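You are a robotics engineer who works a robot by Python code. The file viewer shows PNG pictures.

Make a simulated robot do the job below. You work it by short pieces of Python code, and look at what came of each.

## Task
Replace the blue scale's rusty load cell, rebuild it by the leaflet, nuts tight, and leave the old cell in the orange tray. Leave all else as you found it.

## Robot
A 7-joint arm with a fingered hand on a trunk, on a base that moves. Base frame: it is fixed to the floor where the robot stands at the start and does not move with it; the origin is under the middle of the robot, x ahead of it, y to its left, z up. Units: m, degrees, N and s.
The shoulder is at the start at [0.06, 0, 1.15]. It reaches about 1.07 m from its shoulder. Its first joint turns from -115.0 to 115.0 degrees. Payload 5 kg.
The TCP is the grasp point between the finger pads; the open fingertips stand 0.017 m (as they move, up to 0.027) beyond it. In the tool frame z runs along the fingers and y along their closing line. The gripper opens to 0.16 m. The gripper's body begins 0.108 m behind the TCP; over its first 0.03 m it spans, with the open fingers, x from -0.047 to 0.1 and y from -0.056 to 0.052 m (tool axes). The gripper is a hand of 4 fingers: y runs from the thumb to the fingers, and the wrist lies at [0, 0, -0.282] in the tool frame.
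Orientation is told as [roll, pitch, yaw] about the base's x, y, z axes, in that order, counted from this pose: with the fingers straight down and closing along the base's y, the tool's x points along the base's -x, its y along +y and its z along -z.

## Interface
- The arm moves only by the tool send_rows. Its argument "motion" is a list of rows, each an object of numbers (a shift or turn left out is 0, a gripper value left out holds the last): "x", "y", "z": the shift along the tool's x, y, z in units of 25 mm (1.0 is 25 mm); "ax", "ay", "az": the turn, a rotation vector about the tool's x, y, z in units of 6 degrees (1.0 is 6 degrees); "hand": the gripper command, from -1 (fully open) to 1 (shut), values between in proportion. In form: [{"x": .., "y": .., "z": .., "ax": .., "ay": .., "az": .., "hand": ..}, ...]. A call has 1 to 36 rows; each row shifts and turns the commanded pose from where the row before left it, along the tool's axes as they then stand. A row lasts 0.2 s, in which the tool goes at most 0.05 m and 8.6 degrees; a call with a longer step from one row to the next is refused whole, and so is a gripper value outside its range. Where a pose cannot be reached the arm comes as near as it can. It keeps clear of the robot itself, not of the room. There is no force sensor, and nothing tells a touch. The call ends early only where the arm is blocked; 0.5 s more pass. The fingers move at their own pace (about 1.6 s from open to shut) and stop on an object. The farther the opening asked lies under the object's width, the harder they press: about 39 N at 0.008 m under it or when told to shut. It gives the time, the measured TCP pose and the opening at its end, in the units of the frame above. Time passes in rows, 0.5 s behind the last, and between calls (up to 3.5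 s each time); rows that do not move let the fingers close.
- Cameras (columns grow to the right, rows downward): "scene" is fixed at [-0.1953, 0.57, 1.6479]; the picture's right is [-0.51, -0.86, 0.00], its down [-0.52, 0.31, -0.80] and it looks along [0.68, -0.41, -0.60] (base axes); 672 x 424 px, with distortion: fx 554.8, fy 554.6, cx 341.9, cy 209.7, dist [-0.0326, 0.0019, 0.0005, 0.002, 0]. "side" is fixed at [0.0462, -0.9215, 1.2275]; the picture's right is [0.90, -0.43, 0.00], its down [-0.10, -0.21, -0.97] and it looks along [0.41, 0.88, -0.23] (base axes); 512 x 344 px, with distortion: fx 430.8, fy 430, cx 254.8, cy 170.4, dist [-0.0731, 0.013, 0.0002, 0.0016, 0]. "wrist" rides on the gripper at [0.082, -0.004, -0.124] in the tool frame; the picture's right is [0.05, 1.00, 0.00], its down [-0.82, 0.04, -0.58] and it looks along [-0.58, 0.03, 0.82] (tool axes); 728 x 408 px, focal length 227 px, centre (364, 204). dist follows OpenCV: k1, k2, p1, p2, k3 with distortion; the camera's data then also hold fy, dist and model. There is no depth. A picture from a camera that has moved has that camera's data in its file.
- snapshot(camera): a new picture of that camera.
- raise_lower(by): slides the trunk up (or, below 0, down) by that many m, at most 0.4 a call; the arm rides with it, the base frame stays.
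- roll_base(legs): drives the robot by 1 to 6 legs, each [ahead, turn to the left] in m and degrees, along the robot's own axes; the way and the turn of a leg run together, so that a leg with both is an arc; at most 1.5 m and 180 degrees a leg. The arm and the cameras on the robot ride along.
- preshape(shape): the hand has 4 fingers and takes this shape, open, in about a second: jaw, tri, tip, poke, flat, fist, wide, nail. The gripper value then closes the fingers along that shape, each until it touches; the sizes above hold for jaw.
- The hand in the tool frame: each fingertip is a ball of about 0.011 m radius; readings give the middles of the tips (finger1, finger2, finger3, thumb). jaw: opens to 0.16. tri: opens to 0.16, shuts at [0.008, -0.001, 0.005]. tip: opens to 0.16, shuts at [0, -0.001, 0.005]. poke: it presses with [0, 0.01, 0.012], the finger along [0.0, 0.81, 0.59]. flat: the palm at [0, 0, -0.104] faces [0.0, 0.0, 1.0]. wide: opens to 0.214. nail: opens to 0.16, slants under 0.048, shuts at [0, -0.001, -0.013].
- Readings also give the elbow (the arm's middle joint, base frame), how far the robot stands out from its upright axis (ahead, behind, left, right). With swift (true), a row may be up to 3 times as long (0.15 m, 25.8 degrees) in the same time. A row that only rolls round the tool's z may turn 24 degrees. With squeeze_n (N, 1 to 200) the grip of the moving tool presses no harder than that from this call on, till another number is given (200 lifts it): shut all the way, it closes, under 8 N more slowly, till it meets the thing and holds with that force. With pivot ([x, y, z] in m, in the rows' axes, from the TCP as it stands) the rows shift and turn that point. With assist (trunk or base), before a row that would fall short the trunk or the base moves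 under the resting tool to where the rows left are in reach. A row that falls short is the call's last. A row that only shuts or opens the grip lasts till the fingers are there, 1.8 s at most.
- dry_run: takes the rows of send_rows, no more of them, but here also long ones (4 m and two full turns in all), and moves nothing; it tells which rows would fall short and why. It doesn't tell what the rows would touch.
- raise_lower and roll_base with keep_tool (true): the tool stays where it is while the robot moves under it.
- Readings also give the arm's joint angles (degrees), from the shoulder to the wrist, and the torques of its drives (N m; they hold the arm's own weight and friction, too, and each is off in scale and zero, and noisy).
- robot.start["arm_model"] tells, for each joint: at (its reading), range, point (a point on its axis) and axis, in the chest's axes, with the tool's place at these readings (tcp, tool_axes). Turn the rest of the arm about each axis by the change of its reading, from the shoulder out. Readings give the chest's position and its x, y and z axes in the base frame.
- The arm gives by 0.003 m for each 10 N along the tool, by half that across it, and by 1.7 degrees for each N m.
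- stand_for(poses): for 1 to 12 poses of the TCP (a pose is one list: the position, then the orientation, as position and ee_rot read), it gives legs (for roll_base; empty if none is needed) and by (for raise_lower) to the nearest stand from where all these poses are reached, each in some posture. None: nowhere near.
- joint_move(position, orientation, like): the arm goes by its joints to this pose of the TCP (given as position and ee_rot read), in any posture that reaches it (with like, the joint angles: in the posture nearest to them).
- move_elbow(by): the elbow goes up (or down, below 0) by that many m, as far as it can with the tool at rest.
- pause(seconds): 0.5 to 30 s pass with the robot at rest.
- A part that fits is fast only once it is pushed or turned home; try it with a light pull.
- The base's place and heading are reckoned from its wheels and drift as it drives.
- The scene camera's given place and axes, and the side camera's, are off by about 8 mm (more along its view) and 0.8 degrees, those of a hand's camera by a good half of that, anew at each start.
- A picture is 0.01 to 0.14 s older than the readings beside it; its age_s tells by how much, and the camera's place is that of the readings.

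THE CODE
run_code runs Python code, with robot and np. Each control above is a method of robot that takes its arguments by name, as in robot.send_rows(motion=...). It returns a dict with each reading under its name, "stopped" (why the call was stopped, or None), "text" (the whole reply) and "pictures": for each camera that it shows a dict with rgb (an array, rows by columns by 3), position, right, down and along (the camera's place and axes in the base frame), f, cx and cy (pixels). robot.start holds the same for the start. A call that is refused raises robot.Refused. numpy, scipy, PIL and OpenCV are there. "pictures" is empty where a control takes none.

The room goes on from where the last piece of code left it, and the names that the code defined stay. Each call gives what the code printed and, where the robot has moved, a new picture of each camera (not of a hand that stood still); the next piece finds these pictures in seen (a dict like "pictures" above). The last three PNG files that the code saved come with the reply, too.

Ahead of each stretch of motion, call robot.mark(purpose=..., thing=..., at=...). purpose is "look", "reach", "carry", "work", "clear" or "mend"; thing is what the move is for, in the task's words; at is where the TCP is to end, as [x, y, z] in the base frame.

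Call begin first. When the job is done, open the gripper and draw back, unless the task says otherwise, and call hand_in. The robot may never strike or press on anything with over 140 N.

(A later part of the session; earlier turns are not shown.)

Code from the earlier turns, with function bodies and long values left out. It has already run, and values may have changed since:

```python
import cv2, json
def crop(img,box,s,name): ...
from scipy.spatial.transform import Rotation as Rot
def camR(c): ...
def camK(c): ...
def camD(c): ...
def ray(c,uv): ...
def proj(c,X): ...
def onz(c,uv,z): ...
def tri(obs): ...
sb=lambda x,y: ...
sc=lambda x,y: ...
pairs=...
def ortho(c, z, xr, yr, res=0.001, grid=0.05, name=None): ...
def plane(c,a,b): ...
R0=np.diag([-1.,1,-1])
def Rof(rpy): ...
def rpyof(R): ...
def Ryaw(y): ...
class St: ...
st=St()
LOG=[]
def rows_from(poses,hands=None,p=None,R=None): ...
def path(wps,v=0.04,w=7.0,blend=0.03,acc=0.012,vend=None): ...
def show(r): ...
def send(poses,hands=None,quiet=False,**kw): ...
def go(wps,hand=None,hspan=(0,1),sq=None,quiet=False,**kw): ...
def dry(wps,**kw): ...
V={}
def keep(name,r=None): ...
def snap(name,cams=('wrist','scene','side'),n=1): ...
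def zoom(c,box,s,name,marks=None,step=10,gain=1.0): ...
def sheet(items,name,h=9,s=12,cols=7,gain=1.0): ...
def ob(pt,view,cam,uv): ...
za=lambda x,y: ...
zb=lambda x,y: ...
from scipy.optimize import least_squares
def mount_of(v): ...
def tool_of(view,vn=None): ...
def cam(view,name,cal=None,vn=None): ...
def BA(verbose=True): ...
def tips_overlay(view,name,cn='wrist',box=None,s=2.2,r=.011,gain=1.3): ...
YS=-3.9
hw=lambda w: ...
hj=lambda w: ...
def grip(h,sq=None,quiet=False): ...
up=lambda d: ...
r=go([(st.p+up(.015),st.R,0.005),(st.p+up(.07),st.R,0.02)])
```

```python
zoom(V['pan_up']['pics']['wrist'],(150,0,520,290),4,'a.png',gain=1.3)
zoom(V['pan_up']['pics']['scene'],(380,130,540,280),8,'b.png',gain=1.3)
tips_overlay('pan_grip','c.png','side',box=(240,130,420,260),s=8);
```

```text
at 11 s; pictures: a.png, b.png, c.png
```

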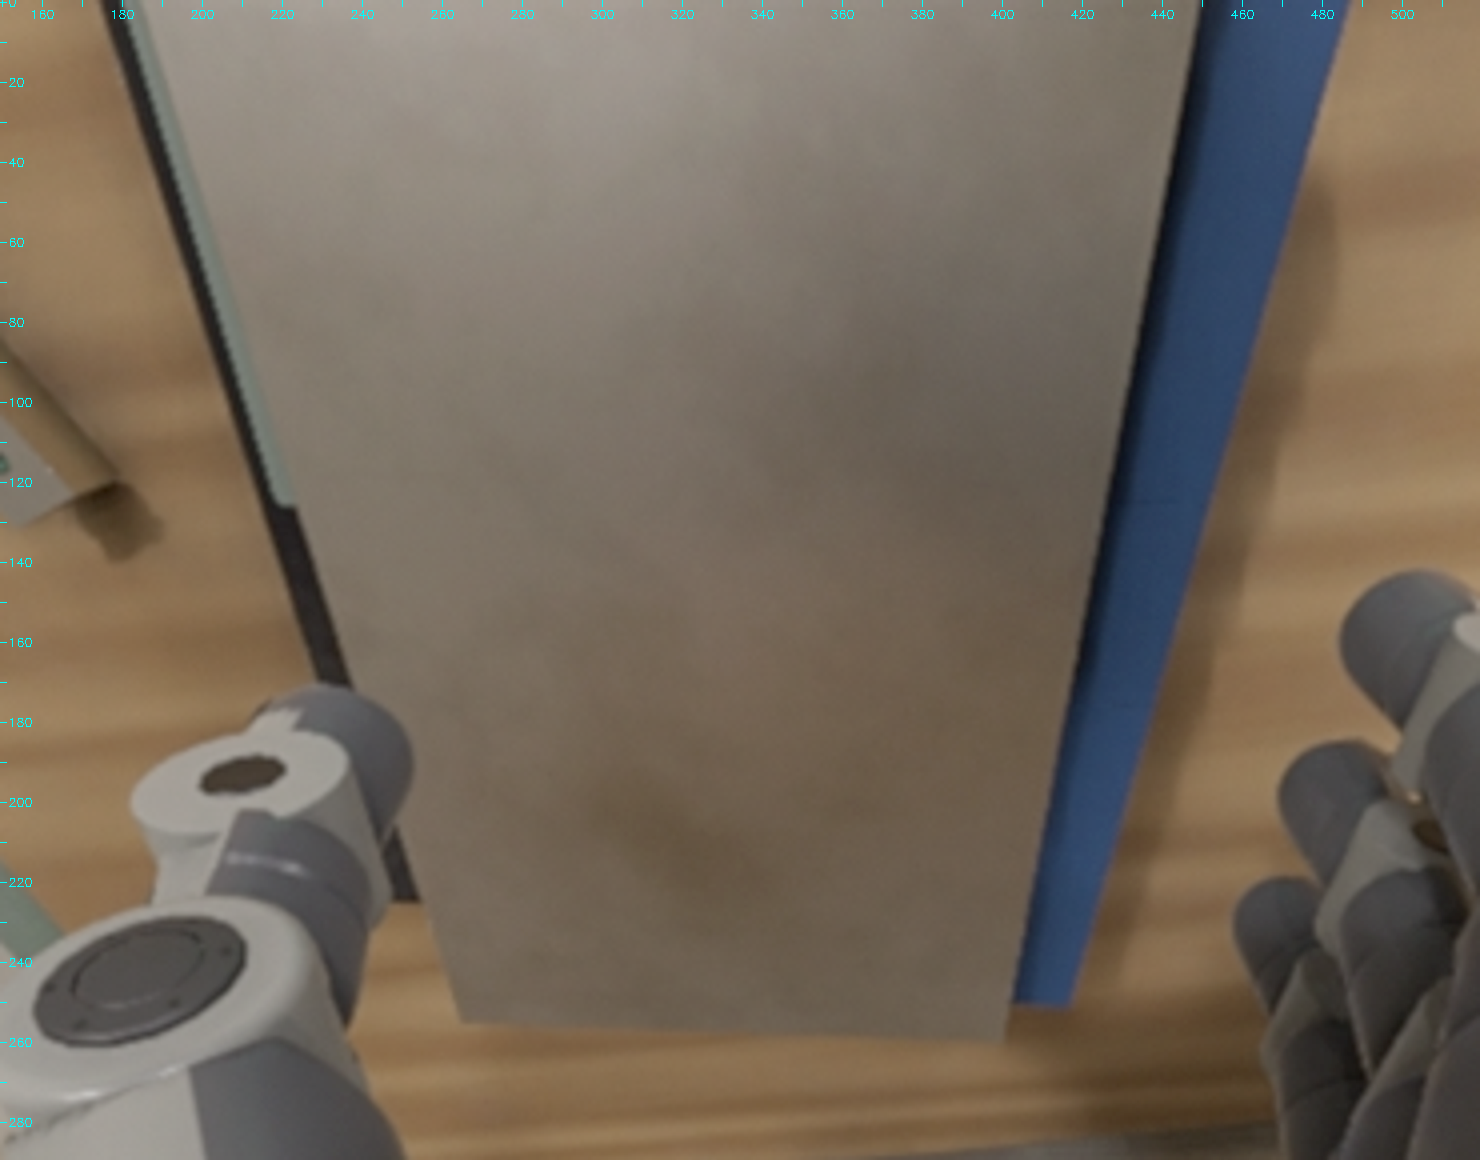

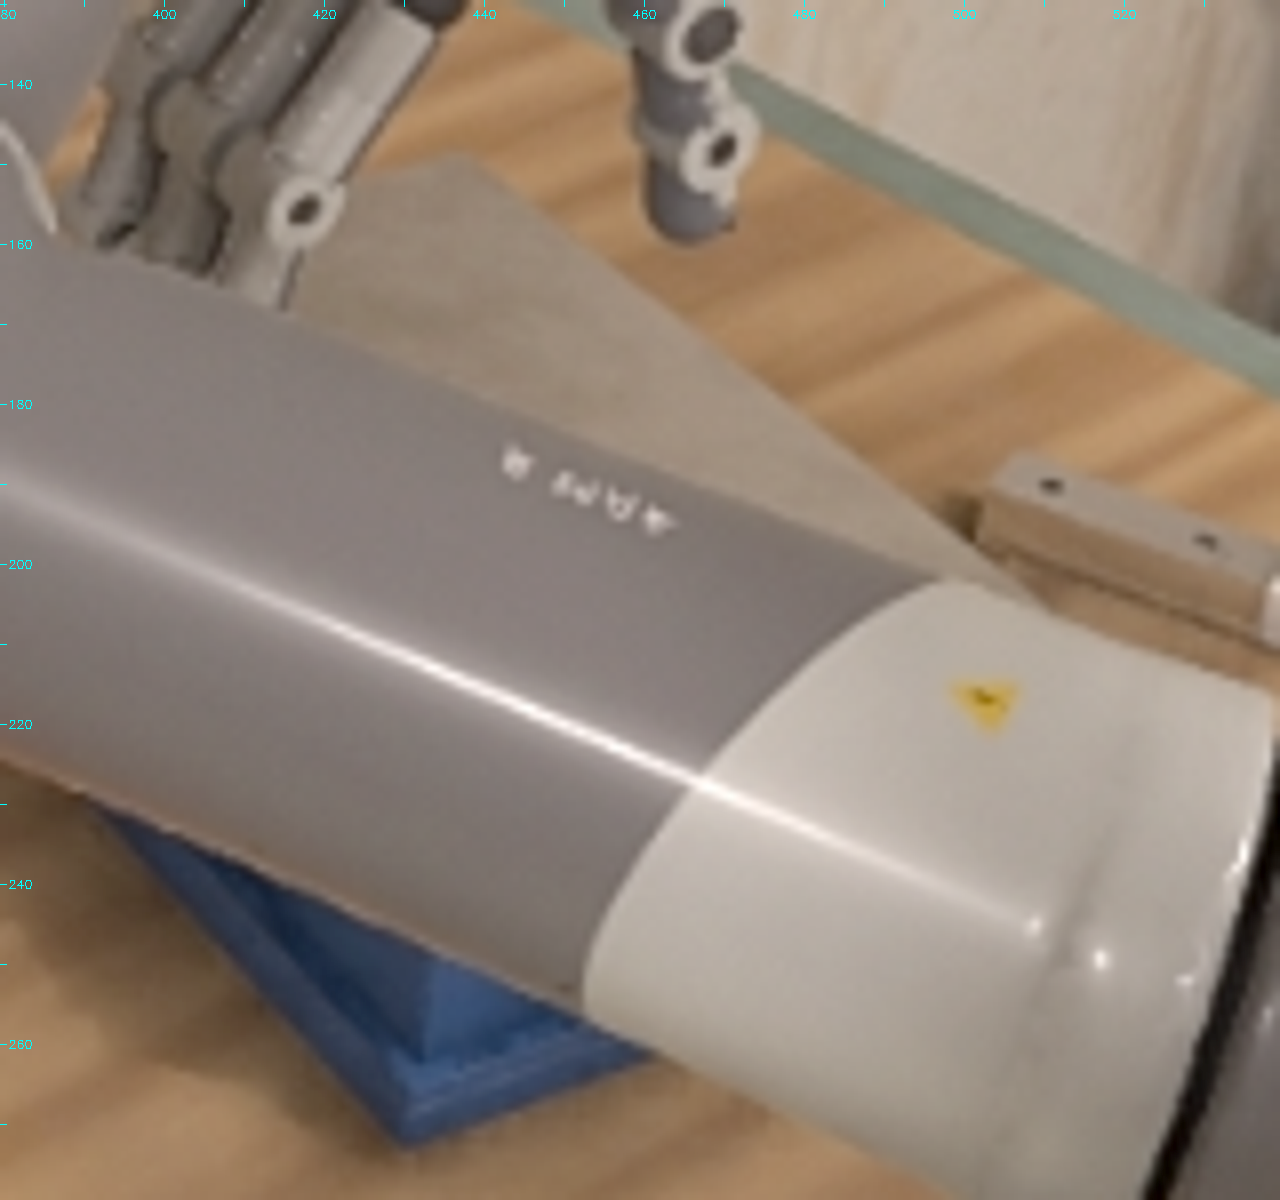

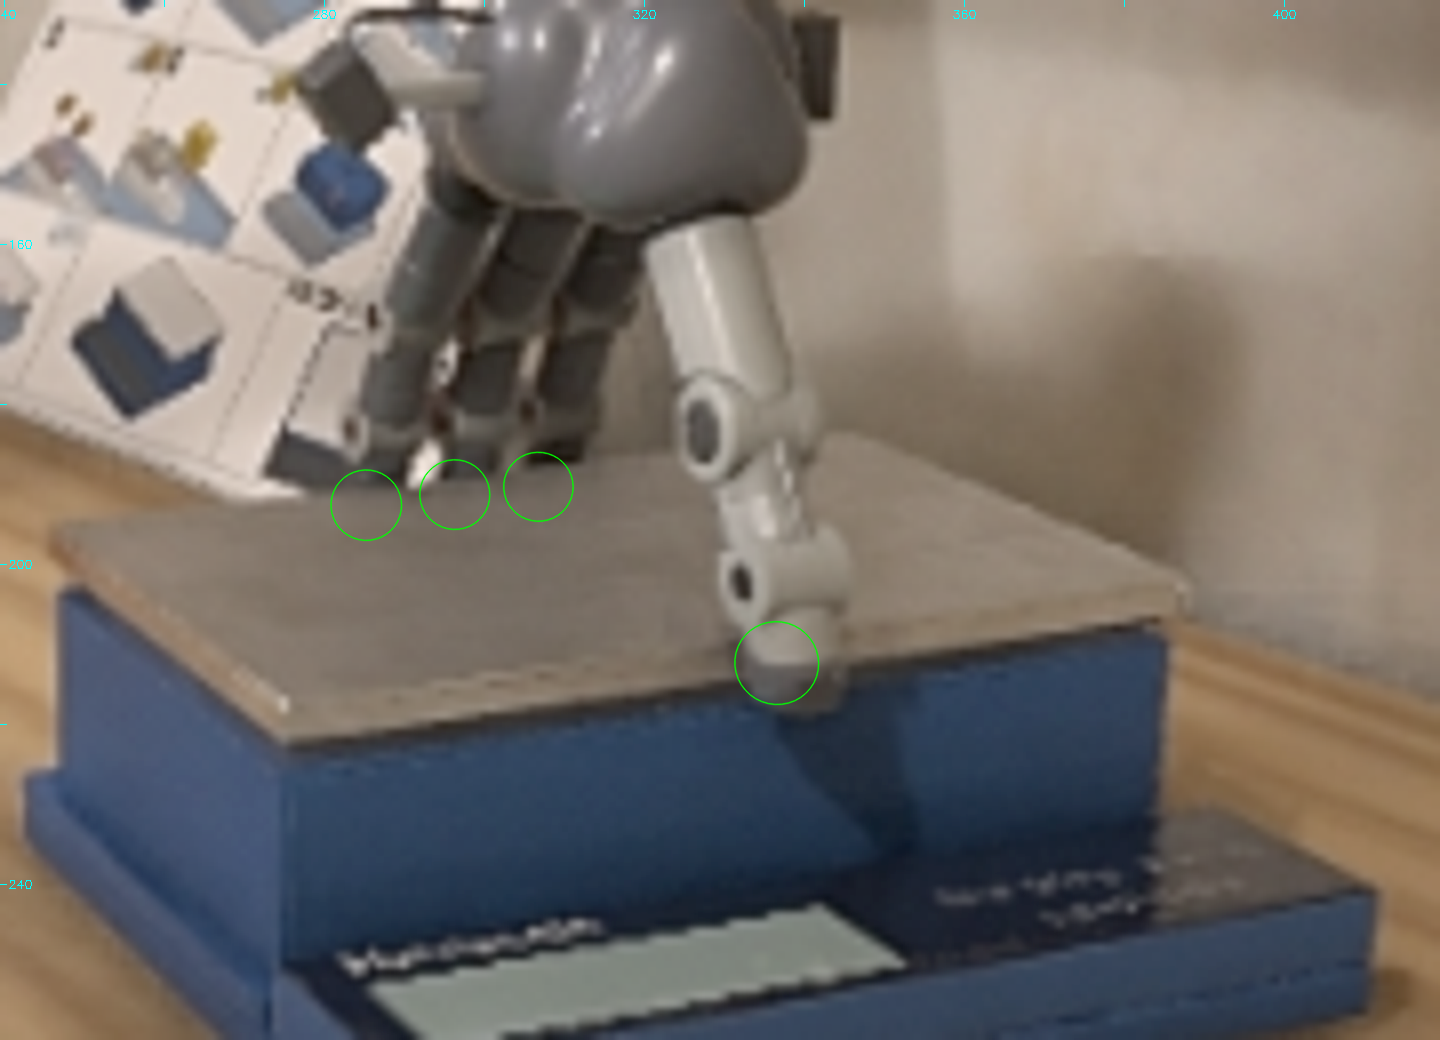

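```python
def Z(box,s): return lambda x,y:(box[0]+(x+.5)/s-.5,box[1]+(y+.5)/s-.5)
def fit(model,x0,obs,sd0=None,verbose=True):
    cs={}
    for o in obs: cs.setdefault((o[1],o[2]),cam(o[1],o[2]))
    def res(x):
        m=model(x);r=np.concatenate([proj(cs[(v,c)],m[k])[0]-np.array(uv) for k,v,c,uv in obs])
        return r if sd0 is None else np.r_[r,.4*(x-x0)/sd0]
    x0=np.array(x0,float);s=least_squares(res,x0,x_scale='jac');sd=.4*np.sqrt(np.diag(np.linalg.pinv(s.jac.T@s.jac)))
    if verbose: print('x',s.x,'\nsd',sd,'\nres',s.fun[:2*len(obs)].round(1))
    return s.x
def rect(x,L,W):
    R=Rot.from_euler('xyz',x[3:6],degrees=True).as_matrix()
    return {k:x[:3]+R@np.array([a*L/2,b*W/2,0]) for k,(a,b) in {'--':(-1,-1),'-+':(-1,1),'+-':(1,-1),'++':(1,1)}.items()}
zs=Z((230,110),7);zw=Z((150,0),4);zc=Z((380,130),8)
o=[('-+','pan_up','side',zs(141,638)),('--','pan_up','side',zs(376,810)),('+-','pan_up','side',zs(1172,691)),('++','pan_up','side',zs(858,546)),('+-','pan_up','wrist',zw(462,1022)),('++','pan_up','wrist',zw(1003,1044)),('+-','pan_up','scene',zc(463,150))]
xp=fit(lambda x:rect(x,.28,.17),[.58,-.15,.936,0,0,-4],o);print(rect(xp,.28,.17))
z8=Z((240,130),8)
o=[('++','pan_up','wrist',zw(1071,1008)),('-+','pan_up','side',zs(122,658)),('--','pan_grip','side',z8(285,762)),('+-','pan_grip','side',z8(1168,632)),('-+','s0','scene',sb(428,552)),('++','s0','scene',sb(99,217)),('--','s0','scene',sb(745,443)),
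('b-+','pan_up','scene',zc(428,1062)),('b-+','pan_up','side',zs(125,812)),('b++','s0','scene',sb(93,314))]
def hous(x):
    m=rect(np.r_[x[:3],0,0,x[3]],x[4],x[5]);m.update({'b'+k:v-up(x[6]) for k,v in list(m.items())});return m
xh=fit(hous,[.58,-.125,.92,-4,.27,.16,.07],o)
for i in [(0,1)]: print('base bottom',tri([(cam('s0','scene'),pairs['base bot-x+y'][0]),(cam('pan_up','side'),zs(92,870))]),tri([(cam('s0','scene'),pairs['base bot -x-y'][0]),(cam('pan_up','side'),zs(420,1197))]))
print('pan edge bottom',tri([(cam('s0','scene'),sb(425,543)),(cam('pan_grip','side'),z8(52,556))]),tri([(cam('s0','scene'),sb(760,430)),(cam('pan_grip','side'),z8(285,745))]))
```

```text
x [ 0.5802 -0.158   0.9336  1.2312 -0.1819 -2.883 ] 
sd [0.0005 0.0007 0.0005 0.2467 0.1619 0.2283] 
res [ 1.  -0.3 -0.1  0.3 -0.6 -0.8 -0.2 -0.2 -0.1 -0.1 -0.4 -0.3 -0.4  0.3]
{'--': array([ 0.4361, -0.2358,  0.9313]), '-+': array([ 0.4446, -0.0661,  0.9349]), '+-': array([ 0.7157, -0.2499,  0.9322]), '++': array([ 0.7243, -0.0802,  0.9358])}
x [ 0.5826 -0.1257  0.9189 -3.975   0.2787  0.1622  0.0585] 
sd [0.0004 0.0004 0.0004 0.1328 0.0007 0.0009 0.0007] 
res [ 0.1  0.1  0.  -0.4 -0.5  0.3  0.1  0.4  0.4  0.1 -0.3 -0.1 -0.1 -0.2 -0.4 -1.  -0.2  0.6  0.2  0.4]
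base bottom (array([ 0.4412, -0.0258,  0.8385]), [0.0, 0.0]) (array([ 0.4251, -0.2829,  0.8366]), [0.0001, 0.0001])
pan edge bottom (array([ 0.4483, -0.0305,  0.9275]), [0.0007, 0.0007]) (array([ 0.4358, -0.2021,  0.9257]), [0.0007, 0.0007])
at 11 s; pictures: none, as the robot has not moved
```

```python
AM=robot.start['arm_model']
def FK(q,chest=np.array([0,0,1.15])):
    T=np.eye(4);pts=[]
    for i in range(7):
        a=np.array(AM['axis'][i]);p=np.array(AM['point'][i]);R=Rot.from_rotvec(a/np.linalg.norm(a)*np.radians(q[i]-AM['at'][i])).as_matrix()
        pts.append((T@np.r_[p,1])[:3]+chest);M=np.eye(4);M[:3,:3]=R;M[:3,3]=p-R@p;T=T@M
    return (T@np.r_[AM['tcp'],1])[:3]+chest,T[:3,:3]@np.array(AM['tool_axes']).T,np.array(pts)
def IK(p,R,q0,ez=None,chest=np.array([0,0,1.15])):
    def f(q):
        a,A,pts=FK(q,chest);r=np.r_[(a-p)*10,Rot.from_matrix(A@R.T).as_rotvec(),(q-q0)*1e-5]
        return r if ez is None else np.r_[r,(pts[3,2]-ez)]
    s=least_squares(f,q0);return s.x,FK(s.x,chest)[2][3],s.cost
q=np.array(st.last['joint angles']);print(FK(q)[0],rpyof(FK(q)[1]),st.last['position'])
for ez in [1.1,1.2,1.3,1.4,1.48]:
    qq,e,c=IK(np.array([.5,-.125,.9]),Ryaw(-4),q,ez);print(ez,qq.round(0),e,round(c,6))
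zoom(V['pan_up']['pics']['scene'],(170,305,340,424),7,'a.png');zoom(V['pan_up']['pics']['side'],(135,165,220,215),14,'b.png');
```

```text
[ 0.5808 -0.1251  1.0039] [-0.1228  0.0952 -3.8691] [0.5808, -0.1249, 1.0039]
1.1 [-44.  98. -99. 120.  47. 128. 153.] [0.3644 0.2369 1.1   ] 0.0
1.2 [-45.  83. -90. 120.  50. 105. 166.] [0.3591 0.2436 1.2   ] 0.0
1.3 [-44.  66. -81. 120.  49.  84. 178.] [0.3448 0.2184 1.3   ] 0.0
1.4 [-37.  47. -66. 120.  40.  62. 195.] [0.3179 0.1493 1.4   ] 0.0
1.48 [  1.  26. -17. 120.   2.  41. 236.] [ 0.2654 -0.0152  1.4799] 1e-06
at 11 s; pictures: a.png, b.png
```

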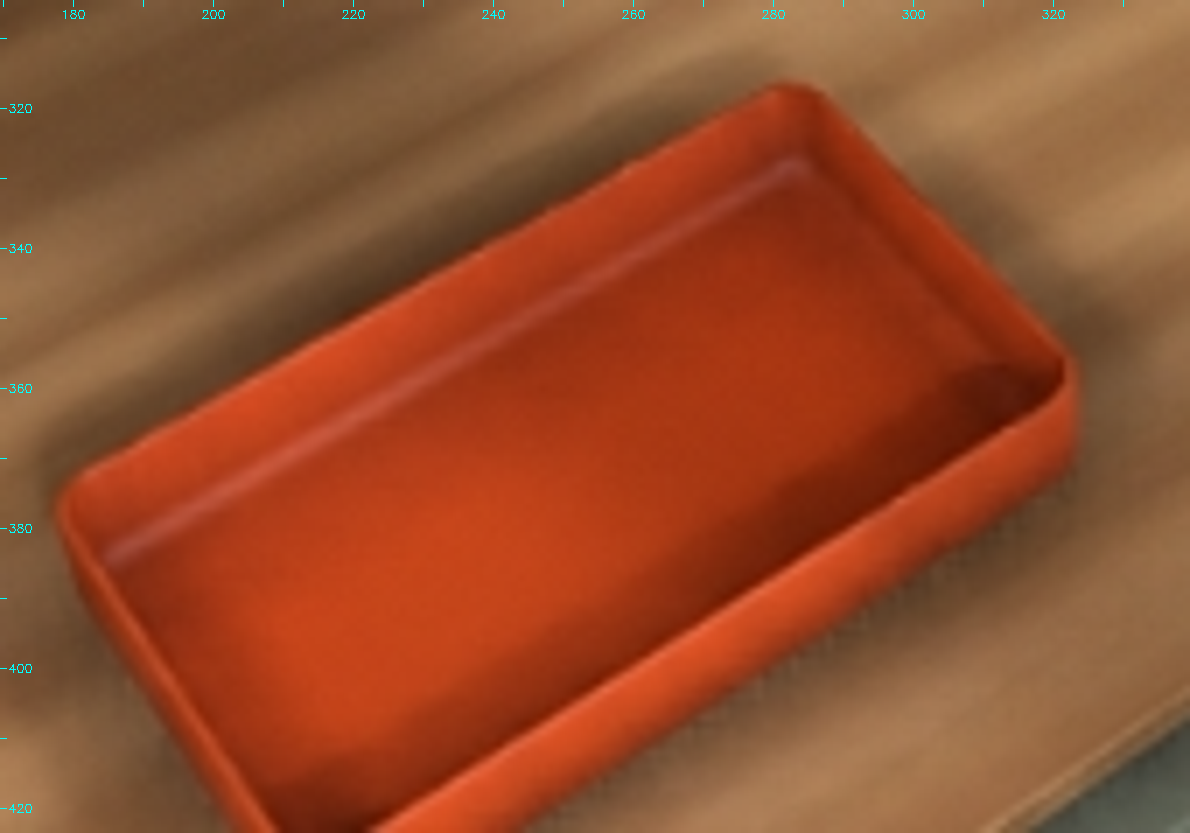

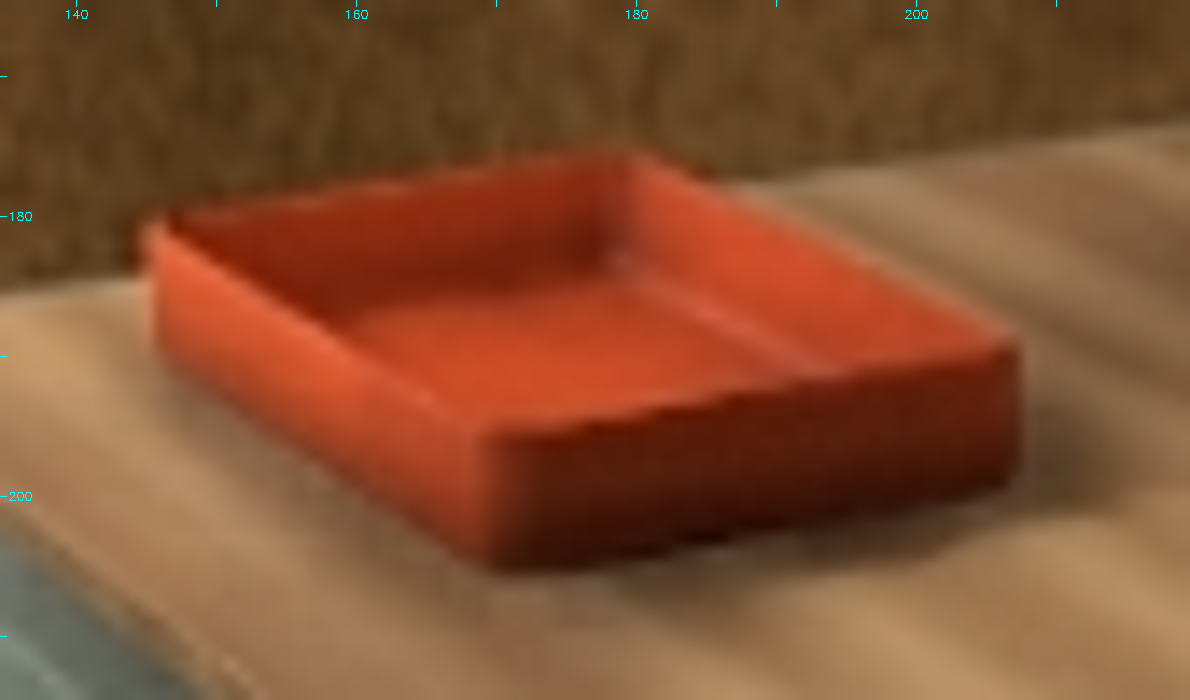

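```python
zc=Z((170,305),7);zs=Z((135,165),14)
o=[('++','pan_up','scene',zc(46,495)),('+-','pan_up','scene',zc(800,68)),('--','pan_up','scene',zc(1088,372)),('++','pan_up','side',zs(628,142)),('+-','pan_up','side',zs(1032,342)),('--','pan_up','side',zs(480,434)),('-+','pan_up','side',zs(130,222)),('b--','pan_up','side',zs(484,580)),('b+-','pan_up','side',zs(1026,484))]
xt=fit(hous,[.38,.4,.865,7,.135,.23,.03],o)
Rg=Ryaw(-2.9)@R0.T@Rof([3.0,0,0])
print(rpyof(Rg))
pg=np.array([0.5785,-0.1565,0.9308])
dry([(pg+up(.035),Rg),(pg,Rg),(pg+up(.05),Rg),((0.50,0.1,0.985),Ryaw(45)),((xt[0],xt[1],0.93),Ryaw(97)),((xt[0],xt[1],0.875),Ryaw(97))])
```

```text
x [0.3887 0.4015 0.8691 8.0469 0.1293 0.218  0.0347] 
sd [0.0005 0.0004 0.0005 0.207  0.0008 0.0009 0.0011] 
res [ 0.   0.2 -0.2  0.3  0.8  0.9  0.1  0.1 -0.3 -0.6  0.5 -0.7  0.6 -0.5  0.8  0.   0.4 -0.1]
[ 3.   0.  -2.9]
23 every row is in reach
fingertips at the last pose, as now bent (base frame): [[0.308, 0.36, 0.868], [0.304, 0.39, 0.868], [0.299, 0.419, 0.869], [0.476, 0.411, 0.871]]
at 11 s; pictures: scene, wrist, side
```

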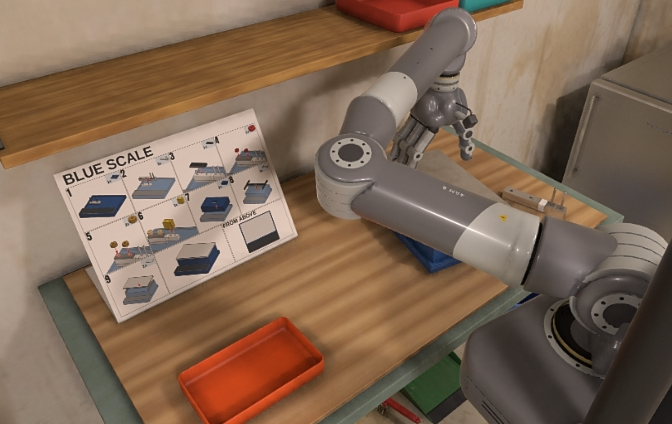

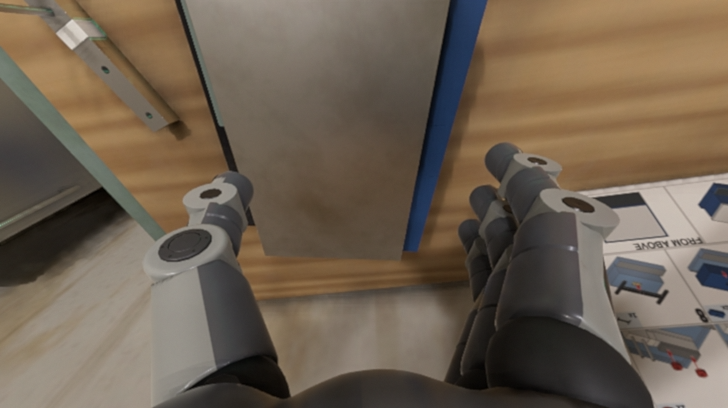

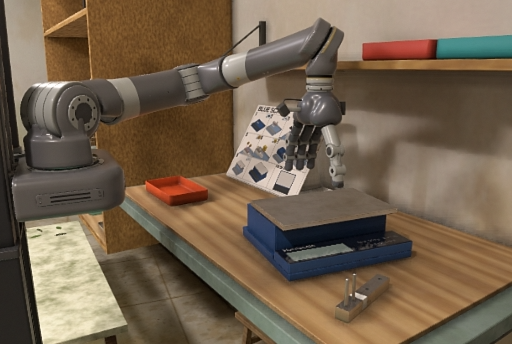

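```python
robot.mark(purpose='mend',thing='scale pan',at=pg.tolist())
pg=np.array([0.5790,-0.1560,0.9305])
go([(pg+up(.04),Rg,.02),(pg,Rg,.012)],hand=hw(0.19),hspan=(0,.4))
grip(hw(0.150),sq=16);snap('pan_grip2')
tips_overlay('pan_grip2','a.png','side',box=(240,130,420,260),s=8);
```

```text
t 13.3 pos [0.5777, -0.1582, 0.9302] rot [3.1, -0.1, -3.0] w 0.1928 stopped None
  err mm [-1.3 -2.2 -0.3] q [-33.1, 90.8, -98.8, 102.9, 45.2, 126.9, 158.3] tq [1.02, -19.72, -20.86, -0.41, 0.18, 0.11, -0.04]
t 14.5 pos [0.5786, -0.1567, 0.9312] rot [3.0, -0.1, -3.0] w 0.1679 stopped None
  err mm [-0.4 -0.7  0.7] q [-33.1, 90.8, -98.9, 102.9, 45.1, 126.9, 158.4] tq [0.68, -19.93, -18.6, 0.33, -0.02, 0.19, -0.04]
  tips [[0.0295, 0.0928, 0.0057], [0.0004, 0.0926, 0.0046], [-0.03, 0.0925, 0.004], [0.0004, -0.0992, 0.0008]]
at 15 s; pictures: scene, wrist, side, a.png
```

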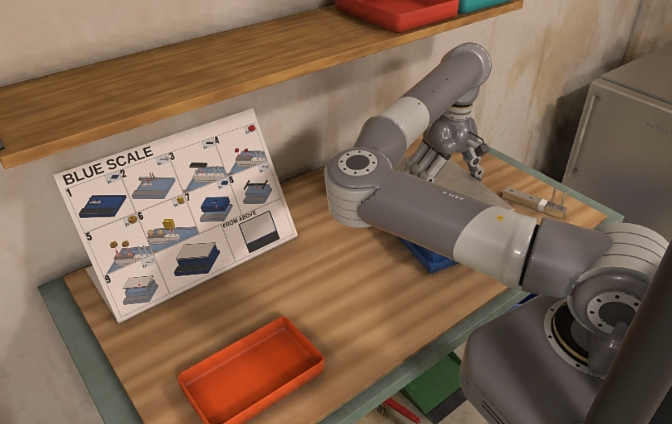

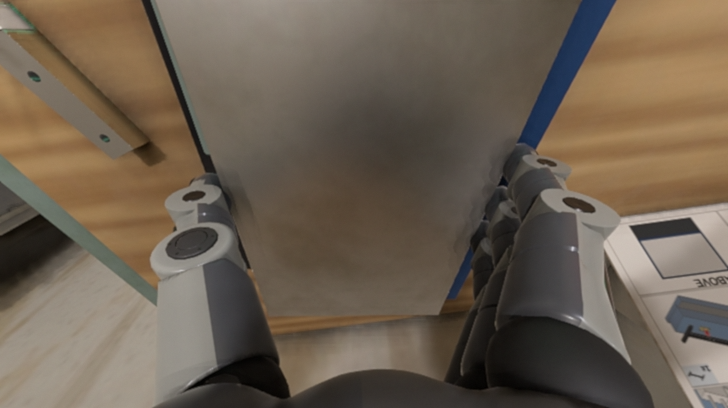

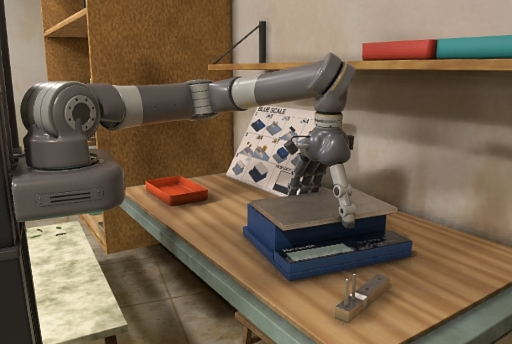

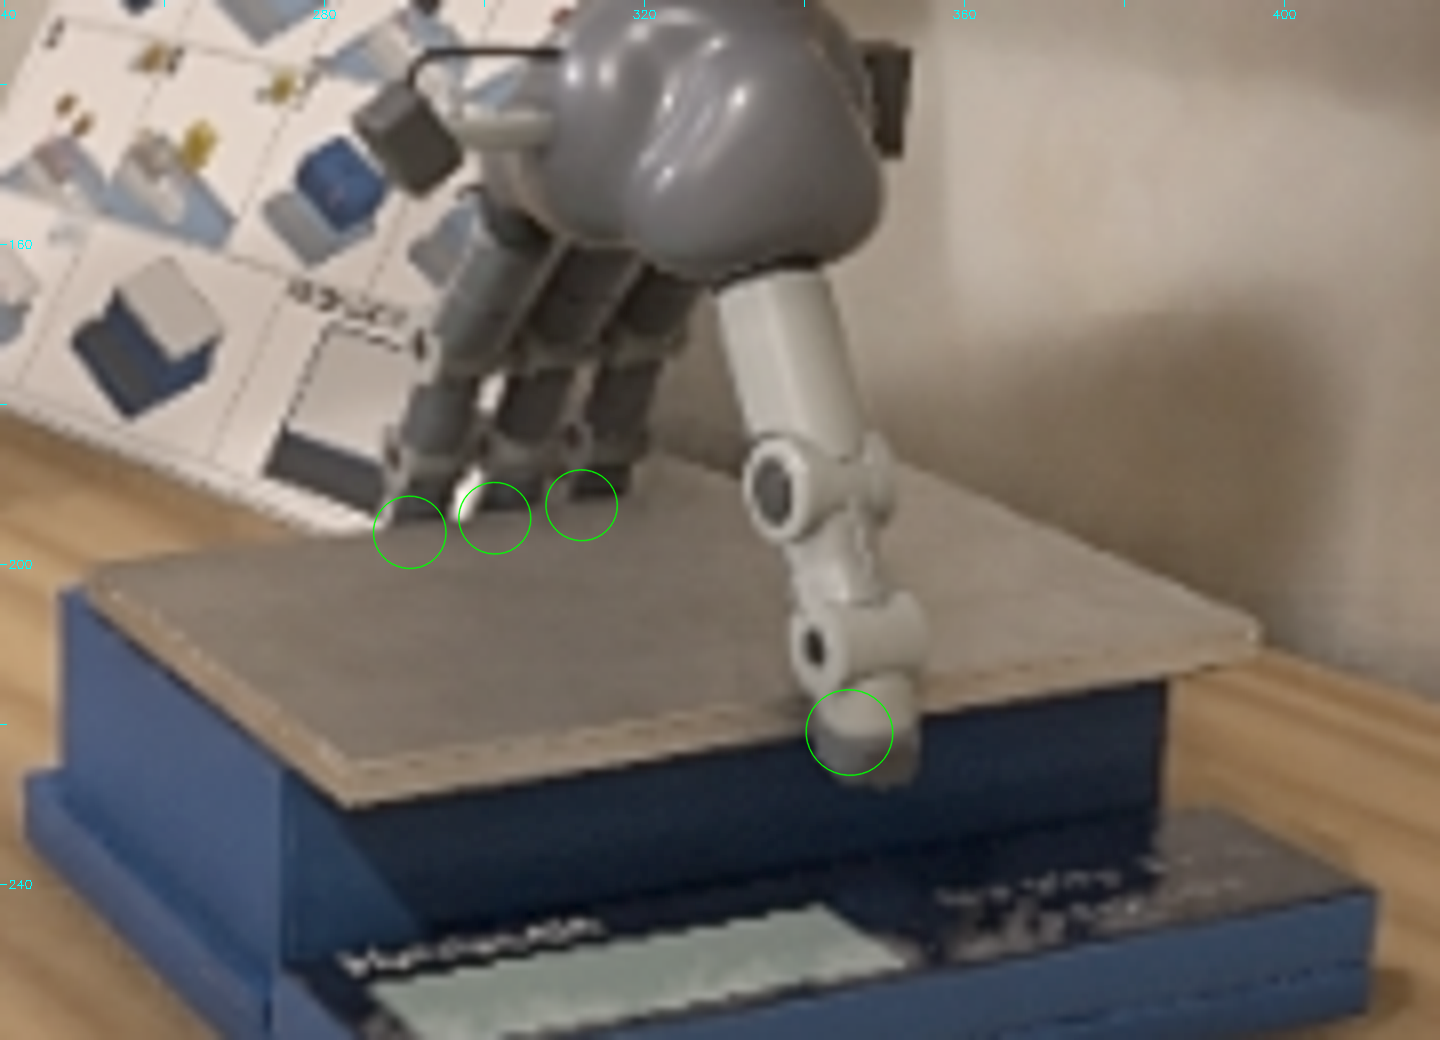

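```python
robot.mark(purpose='carry',thing='scale pan',at=[0.389,0.40,0.875])
r=go([(st.p+up(.014),st.R,0.006)]);print(r['fingertips'])
snap('pan_up2')
tips_overlay('pan_up2','a.png','side',box=(240,130,420,260),s=8);
```

```text
t 15.6 pos [0.5782, -0.1556, 0.948] rot [2.3, -0.2, -2.8] w 0.1601 stopped None
  err mm [-0.8  0.4  3.5] q [-33.5, 89.4, -100.0, 102.6, 43.3, 127.0, 158.7] tq [1.68, -17.56, -15.12, 0.67, 0.03, -0.12, -0.1]
[[0.0299, 0.0883, 0.007], [-0.0001, 0.0871, 0.0071], [-0.0302, 0.0876, 0.0072], [0.0, -0.0912, 0.0054]]
at 16 s; pictures: scene, wrist, side, a.png
```

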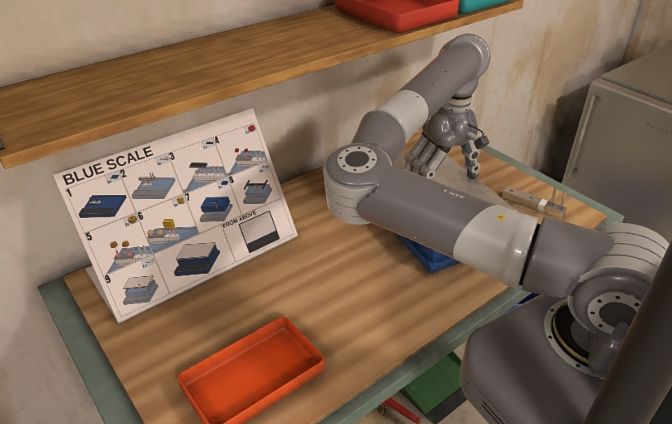

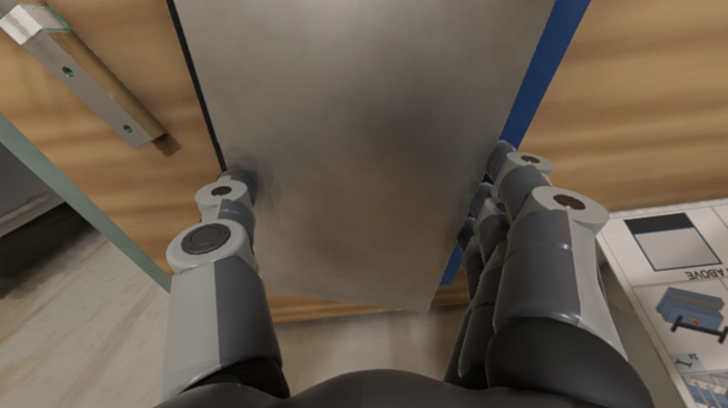

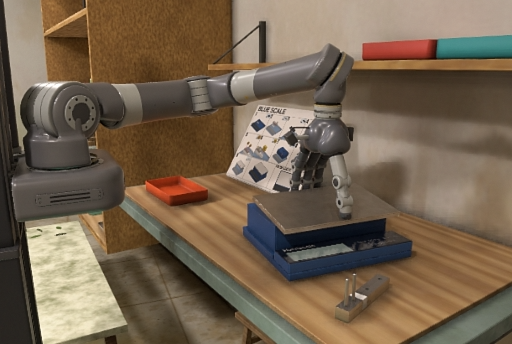

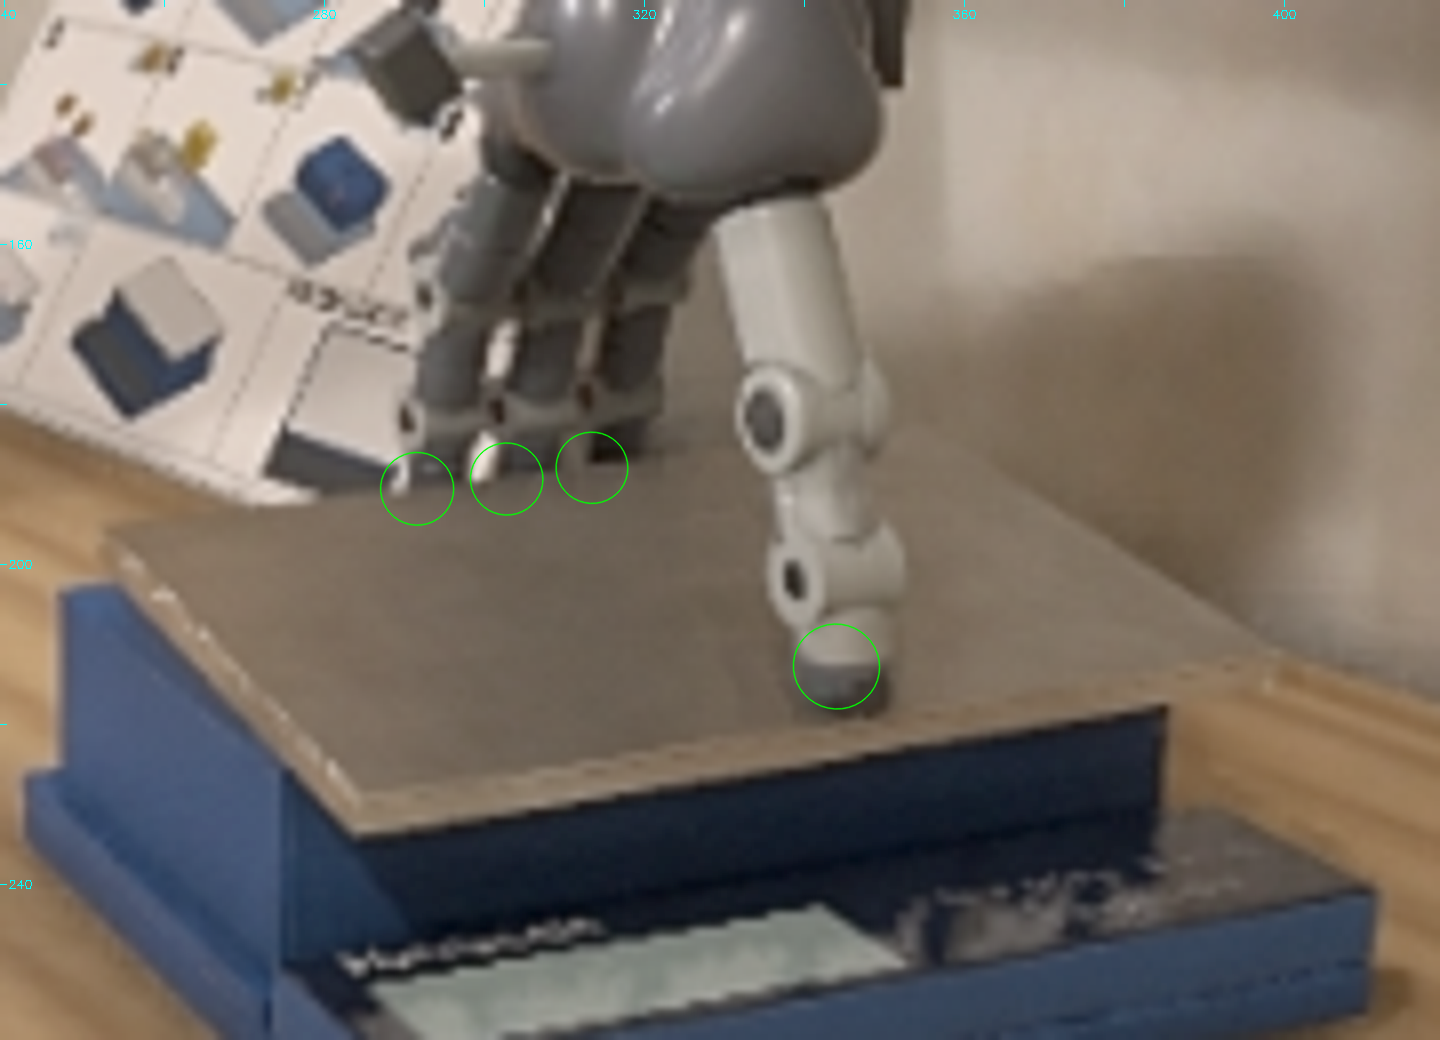

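```python
def blob(c,uv,rad=12,thr=None):
    g=c['rgb'].astype('f').mean(2);u,v=int(round(uv[0])),int(round(uv[1]));sub=g[v-rad:v+rad+1,u-rad*2:u+rad*2+1]
    m=(sub<(thr or (sub[rad,2*rad]+25))).astype('u1');n,l=cv2.connectedComponents(m,connectivity=4);k=l[rad,2*rad];ys,xs=np.nonzero(l==k)
    return np.array([xs.mean()+u-2*rad,ys.mean()+v-rad]),len(xs)
D={'s0':[(210,193),(201,241),(539,161),(570,202)],'a2':[(131,212),(147,260),(607,177),(630,222)],'a3':[(174,200),(180,247),(581,171),(617,218)],'pan_grip':[(199,194),(195,242),(551,163),(584,206)],'pan_up':[(210,193),(184,244),(537,161),(577,204)],'pan_grip2':[(193,196),(191,243),(546,162),(576,204)],'pan_up2':[(222,191),(205,238),(529,159),(569,202)]}
z8=Z((240,130),8)
p,R=tool_of('pan_grip2');w=cam('pan_grip2','wrist');s=cam('pan_grip2','side')
xs_=[]
for uv,su in zip(D['pan_grip2'],[(815,648),(773,487),(393,462),(424,350)]):
    X,e=tri([(w,uv),(s,z8(*su))]);print(R.T@(X-p),e);xs_.append((R.T@(X-p))[0])
for k,uvs in D.items():
    p,R=tool_of(k);w=cam(k,'wrist');J=[]
    for uv,x0 in zip(uvs,xs_):
        o,d=ray(w,uv);o=R.T@(o-p);d=R.T@d;J.append((o+d*(x0-o[0])/d[0])[1:])
    T=V[k]['tips'];th=T[3,1:];f=T[:3,1:].mean(0)
    an=lambda a,b:round(float(np.degrees(np.arctan2(b[0]-a[0],b[1]-a[1]))),1)
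    print(k,V[k]['r']['gripper_width'],'thumb',J[1],J[0],th,'mid',an(J[1],J[0]),'dist',an(J[0],th),'| finger',J[3],J[2],f,an(J[3],J[2]),an(J[2],f))
zoom(V['pan_grip2']['pics']['wrist'],(130,120,330,320),6,'a.png',gain=1.4);zoom(V['pan_up2']['pics']['wrist'],(130,100,630,330),3.2,'b.png',gain=1.4);
```

```text
[ 0.0083 -0.0922 -0.0207] [0.0004, 0.0004]
[ 0.0102 -0.0705 -0.0574] [0.0009, 0.0009]
[ 0.0372  0.0906 -0.0182] [0.0002, 0.0002]
[ 0.0382  0.0733 -0.0583] [0.0009, 0.0009]
s0 0.16 thumb [-0.0676 -0.0549] [-0.0854 -0.0163] [-0.0914  0.0049] mid -24.8 dist -15.8 | finger [ 0.0738 -0.0559] [ 0.0879 -0.0171] [0.0897 0.0066] 20.0 4.5
a2 0.2141 thumb [-0.0813 -0.0657] [-0.1125 -0.0356] [-0.1191 -0.0164] mid -46.1 dist -19.0 | finger [ 0.0859 -0.0664] [ 0.1103 -0.0318] [ 0.1191 -0.012 ] 35.1 24.2
a3 0.1938 thumb [-0.0738 -0.0586] [-0.0997 -0.0243] [-0.1031 -0.0028] mid -37.1 dist -9.1 | finger [ 0.0833 -0.0645] [ 0.1021 -0.0266] [ 0.1039 -0.0032] 26.4 4.4
pan_grip 0.169 thumb [-0.0697 -0.0556] [-0.0906 -0.0178] [-0.0954  0.0016] mid -29.0 dist -14.0 | finger [ 0.0772 -0.0581] [ 0.0929 -0.0189] [0.0939 0.0042] 21.8 2.4
pan_up 0.1483 thumb [-0.0733 -0.0569] [-0.0854 -0.0163] [-0.0872  0.0044] mid -16.7 dist -4.9 | finger [ 0.0755 -0.057 ] [ 0.0867 -0.0172] [0.0854 0.0068] 15.8 -3.1
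pan_grip2 0.1679 thumb [-0.0709 -0.0562] [-0.0925 -0.0199] [-0.0992  0.0008] mid -30.8 dist -17.9 | finger [ 0.0751 -0.057 ] [ 0.091  -0.0179] [0.0926 0.0048] 22.0 4.2
pan_up2 0.1601 thumb [-0.067  -0.0531] [-0.0801 -0.0138] [-0.0912  0.0054] mid -18.5 dist -30.0 | finger [ 0.0734 -0.0559] [ 0.0839 -0.0151] [0.0877 0.0071] 14.4 9.7
at 16 s; pictures: a.png, b.png
```

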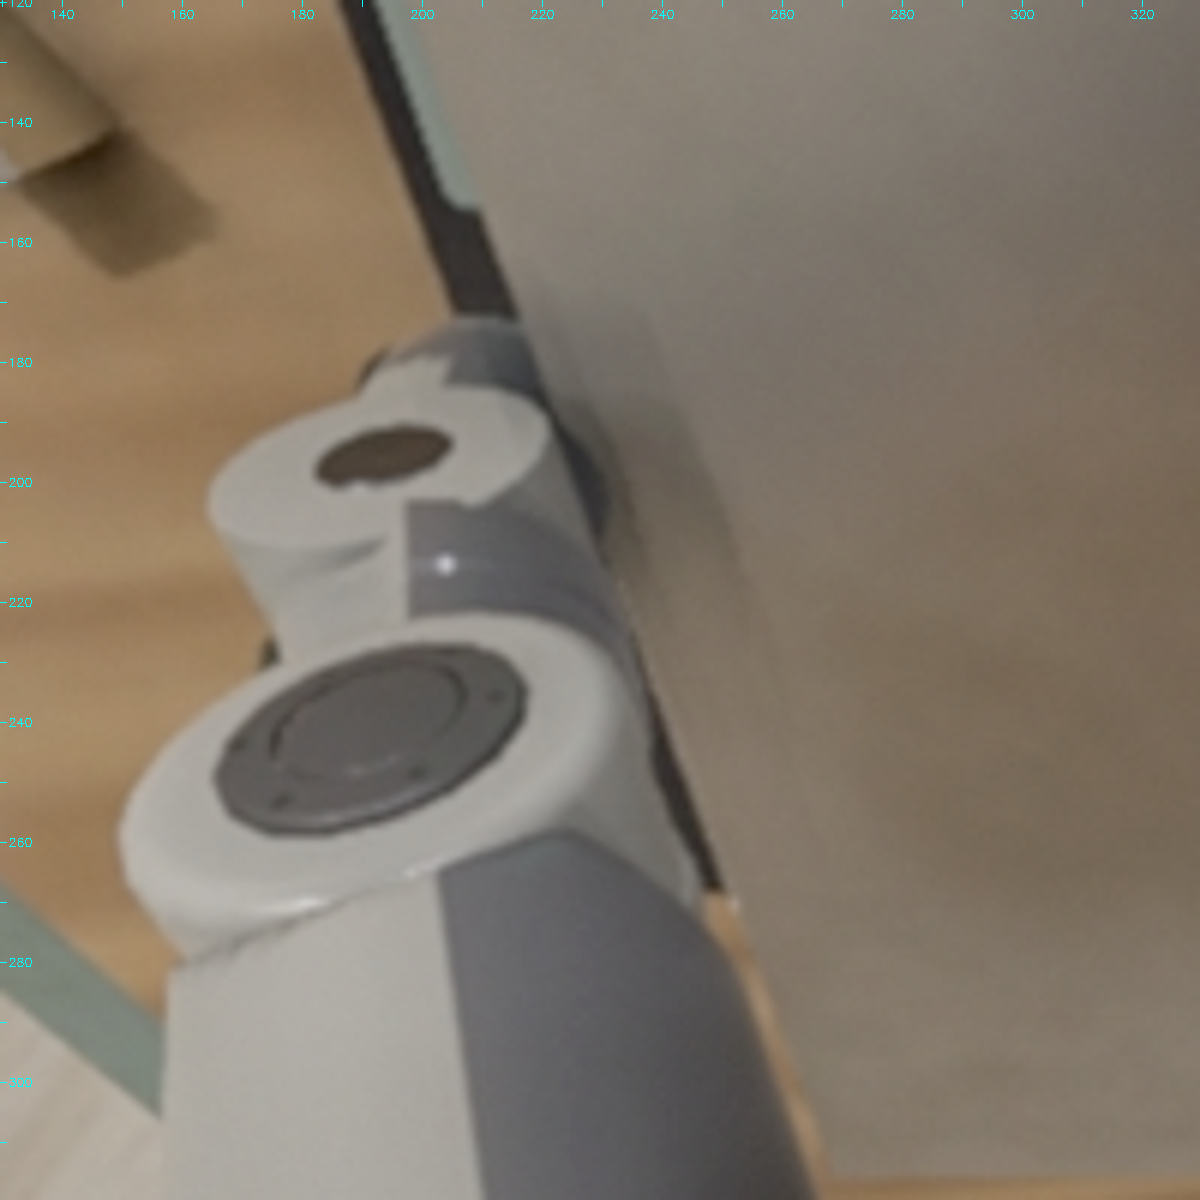

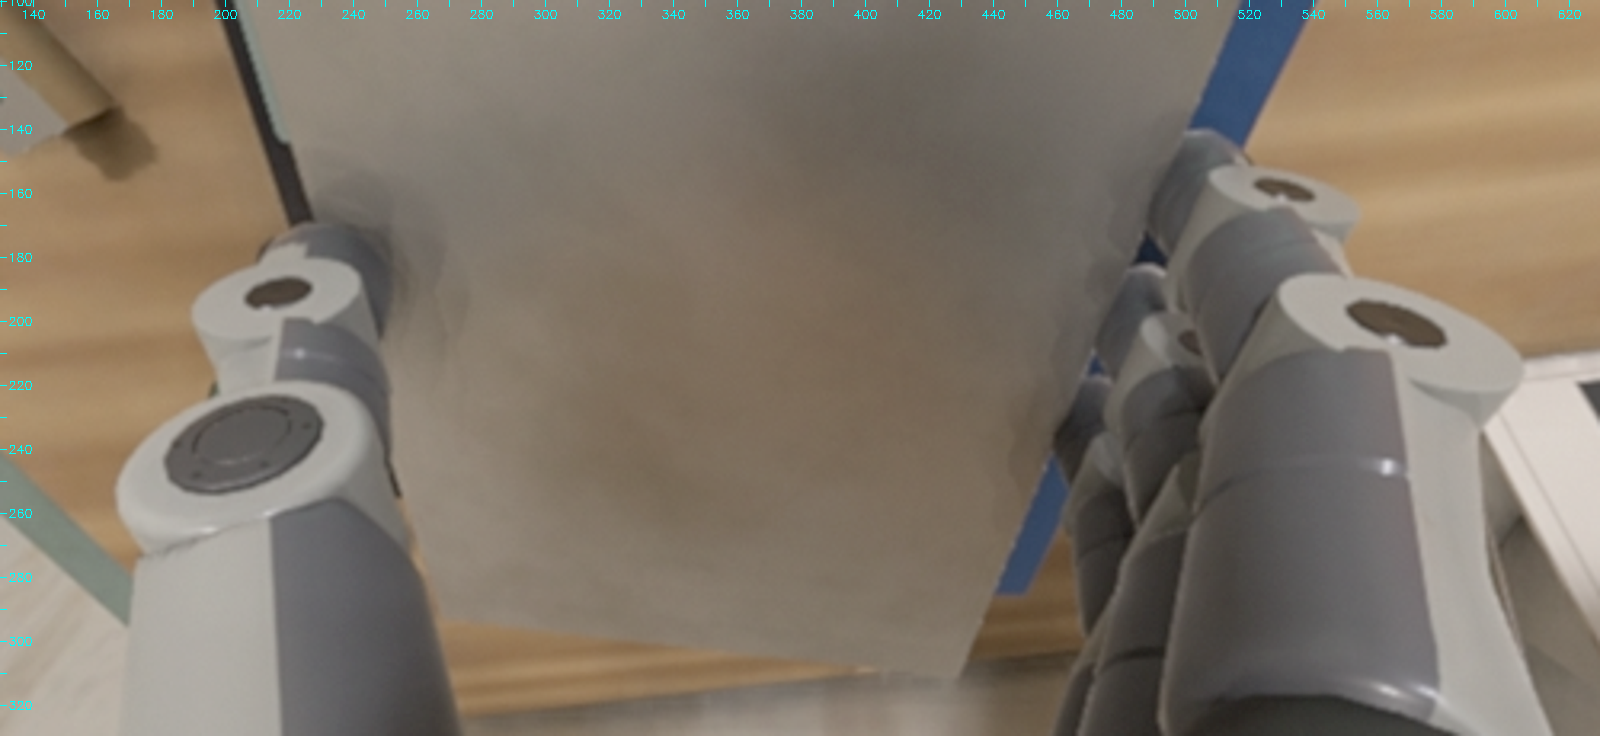

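```python
robot.mark(purpose='mend',thing='scale pan',at=st.p.tolist())
print(FK(st.last['joint angles'])[0]-st.p)
send([(st.p,st.R)]*5,[hw(w) for w in (.163,.17,.18,.19,.198)]);snap('pan_rel')
print(FK(st.last['joint angles'])[0]-st.p)
zoom(V['pan_rel']['pics']['side'],(230,130,430,290),7,'a.png',gain=1.3);zoom(V['pan_rel']['pics']['wrist'],(130,0,630,330),3,'b.png',gain=1.3);
```

```text
[ 0.0003 -0.0003  0.0027]
t 19.0 pos [0.5782, -0.1574, 0.9438] rot [3.2, -0.1, -3.0] w 0.1981 stopped None
  err mm [-0.8 -1.4 -0.7] q [-33.0, 89.2, -99.4, 102.3, 43.3, 127.2, 158.3] tq [0.31, -19.74, -20.26, 0.34, 0.02, 0.06, -0.12]
[ 0.0003 -0.0011 -0.0004]
at 19 s; pictures: scene, wrist, side, a.png, b.png
```

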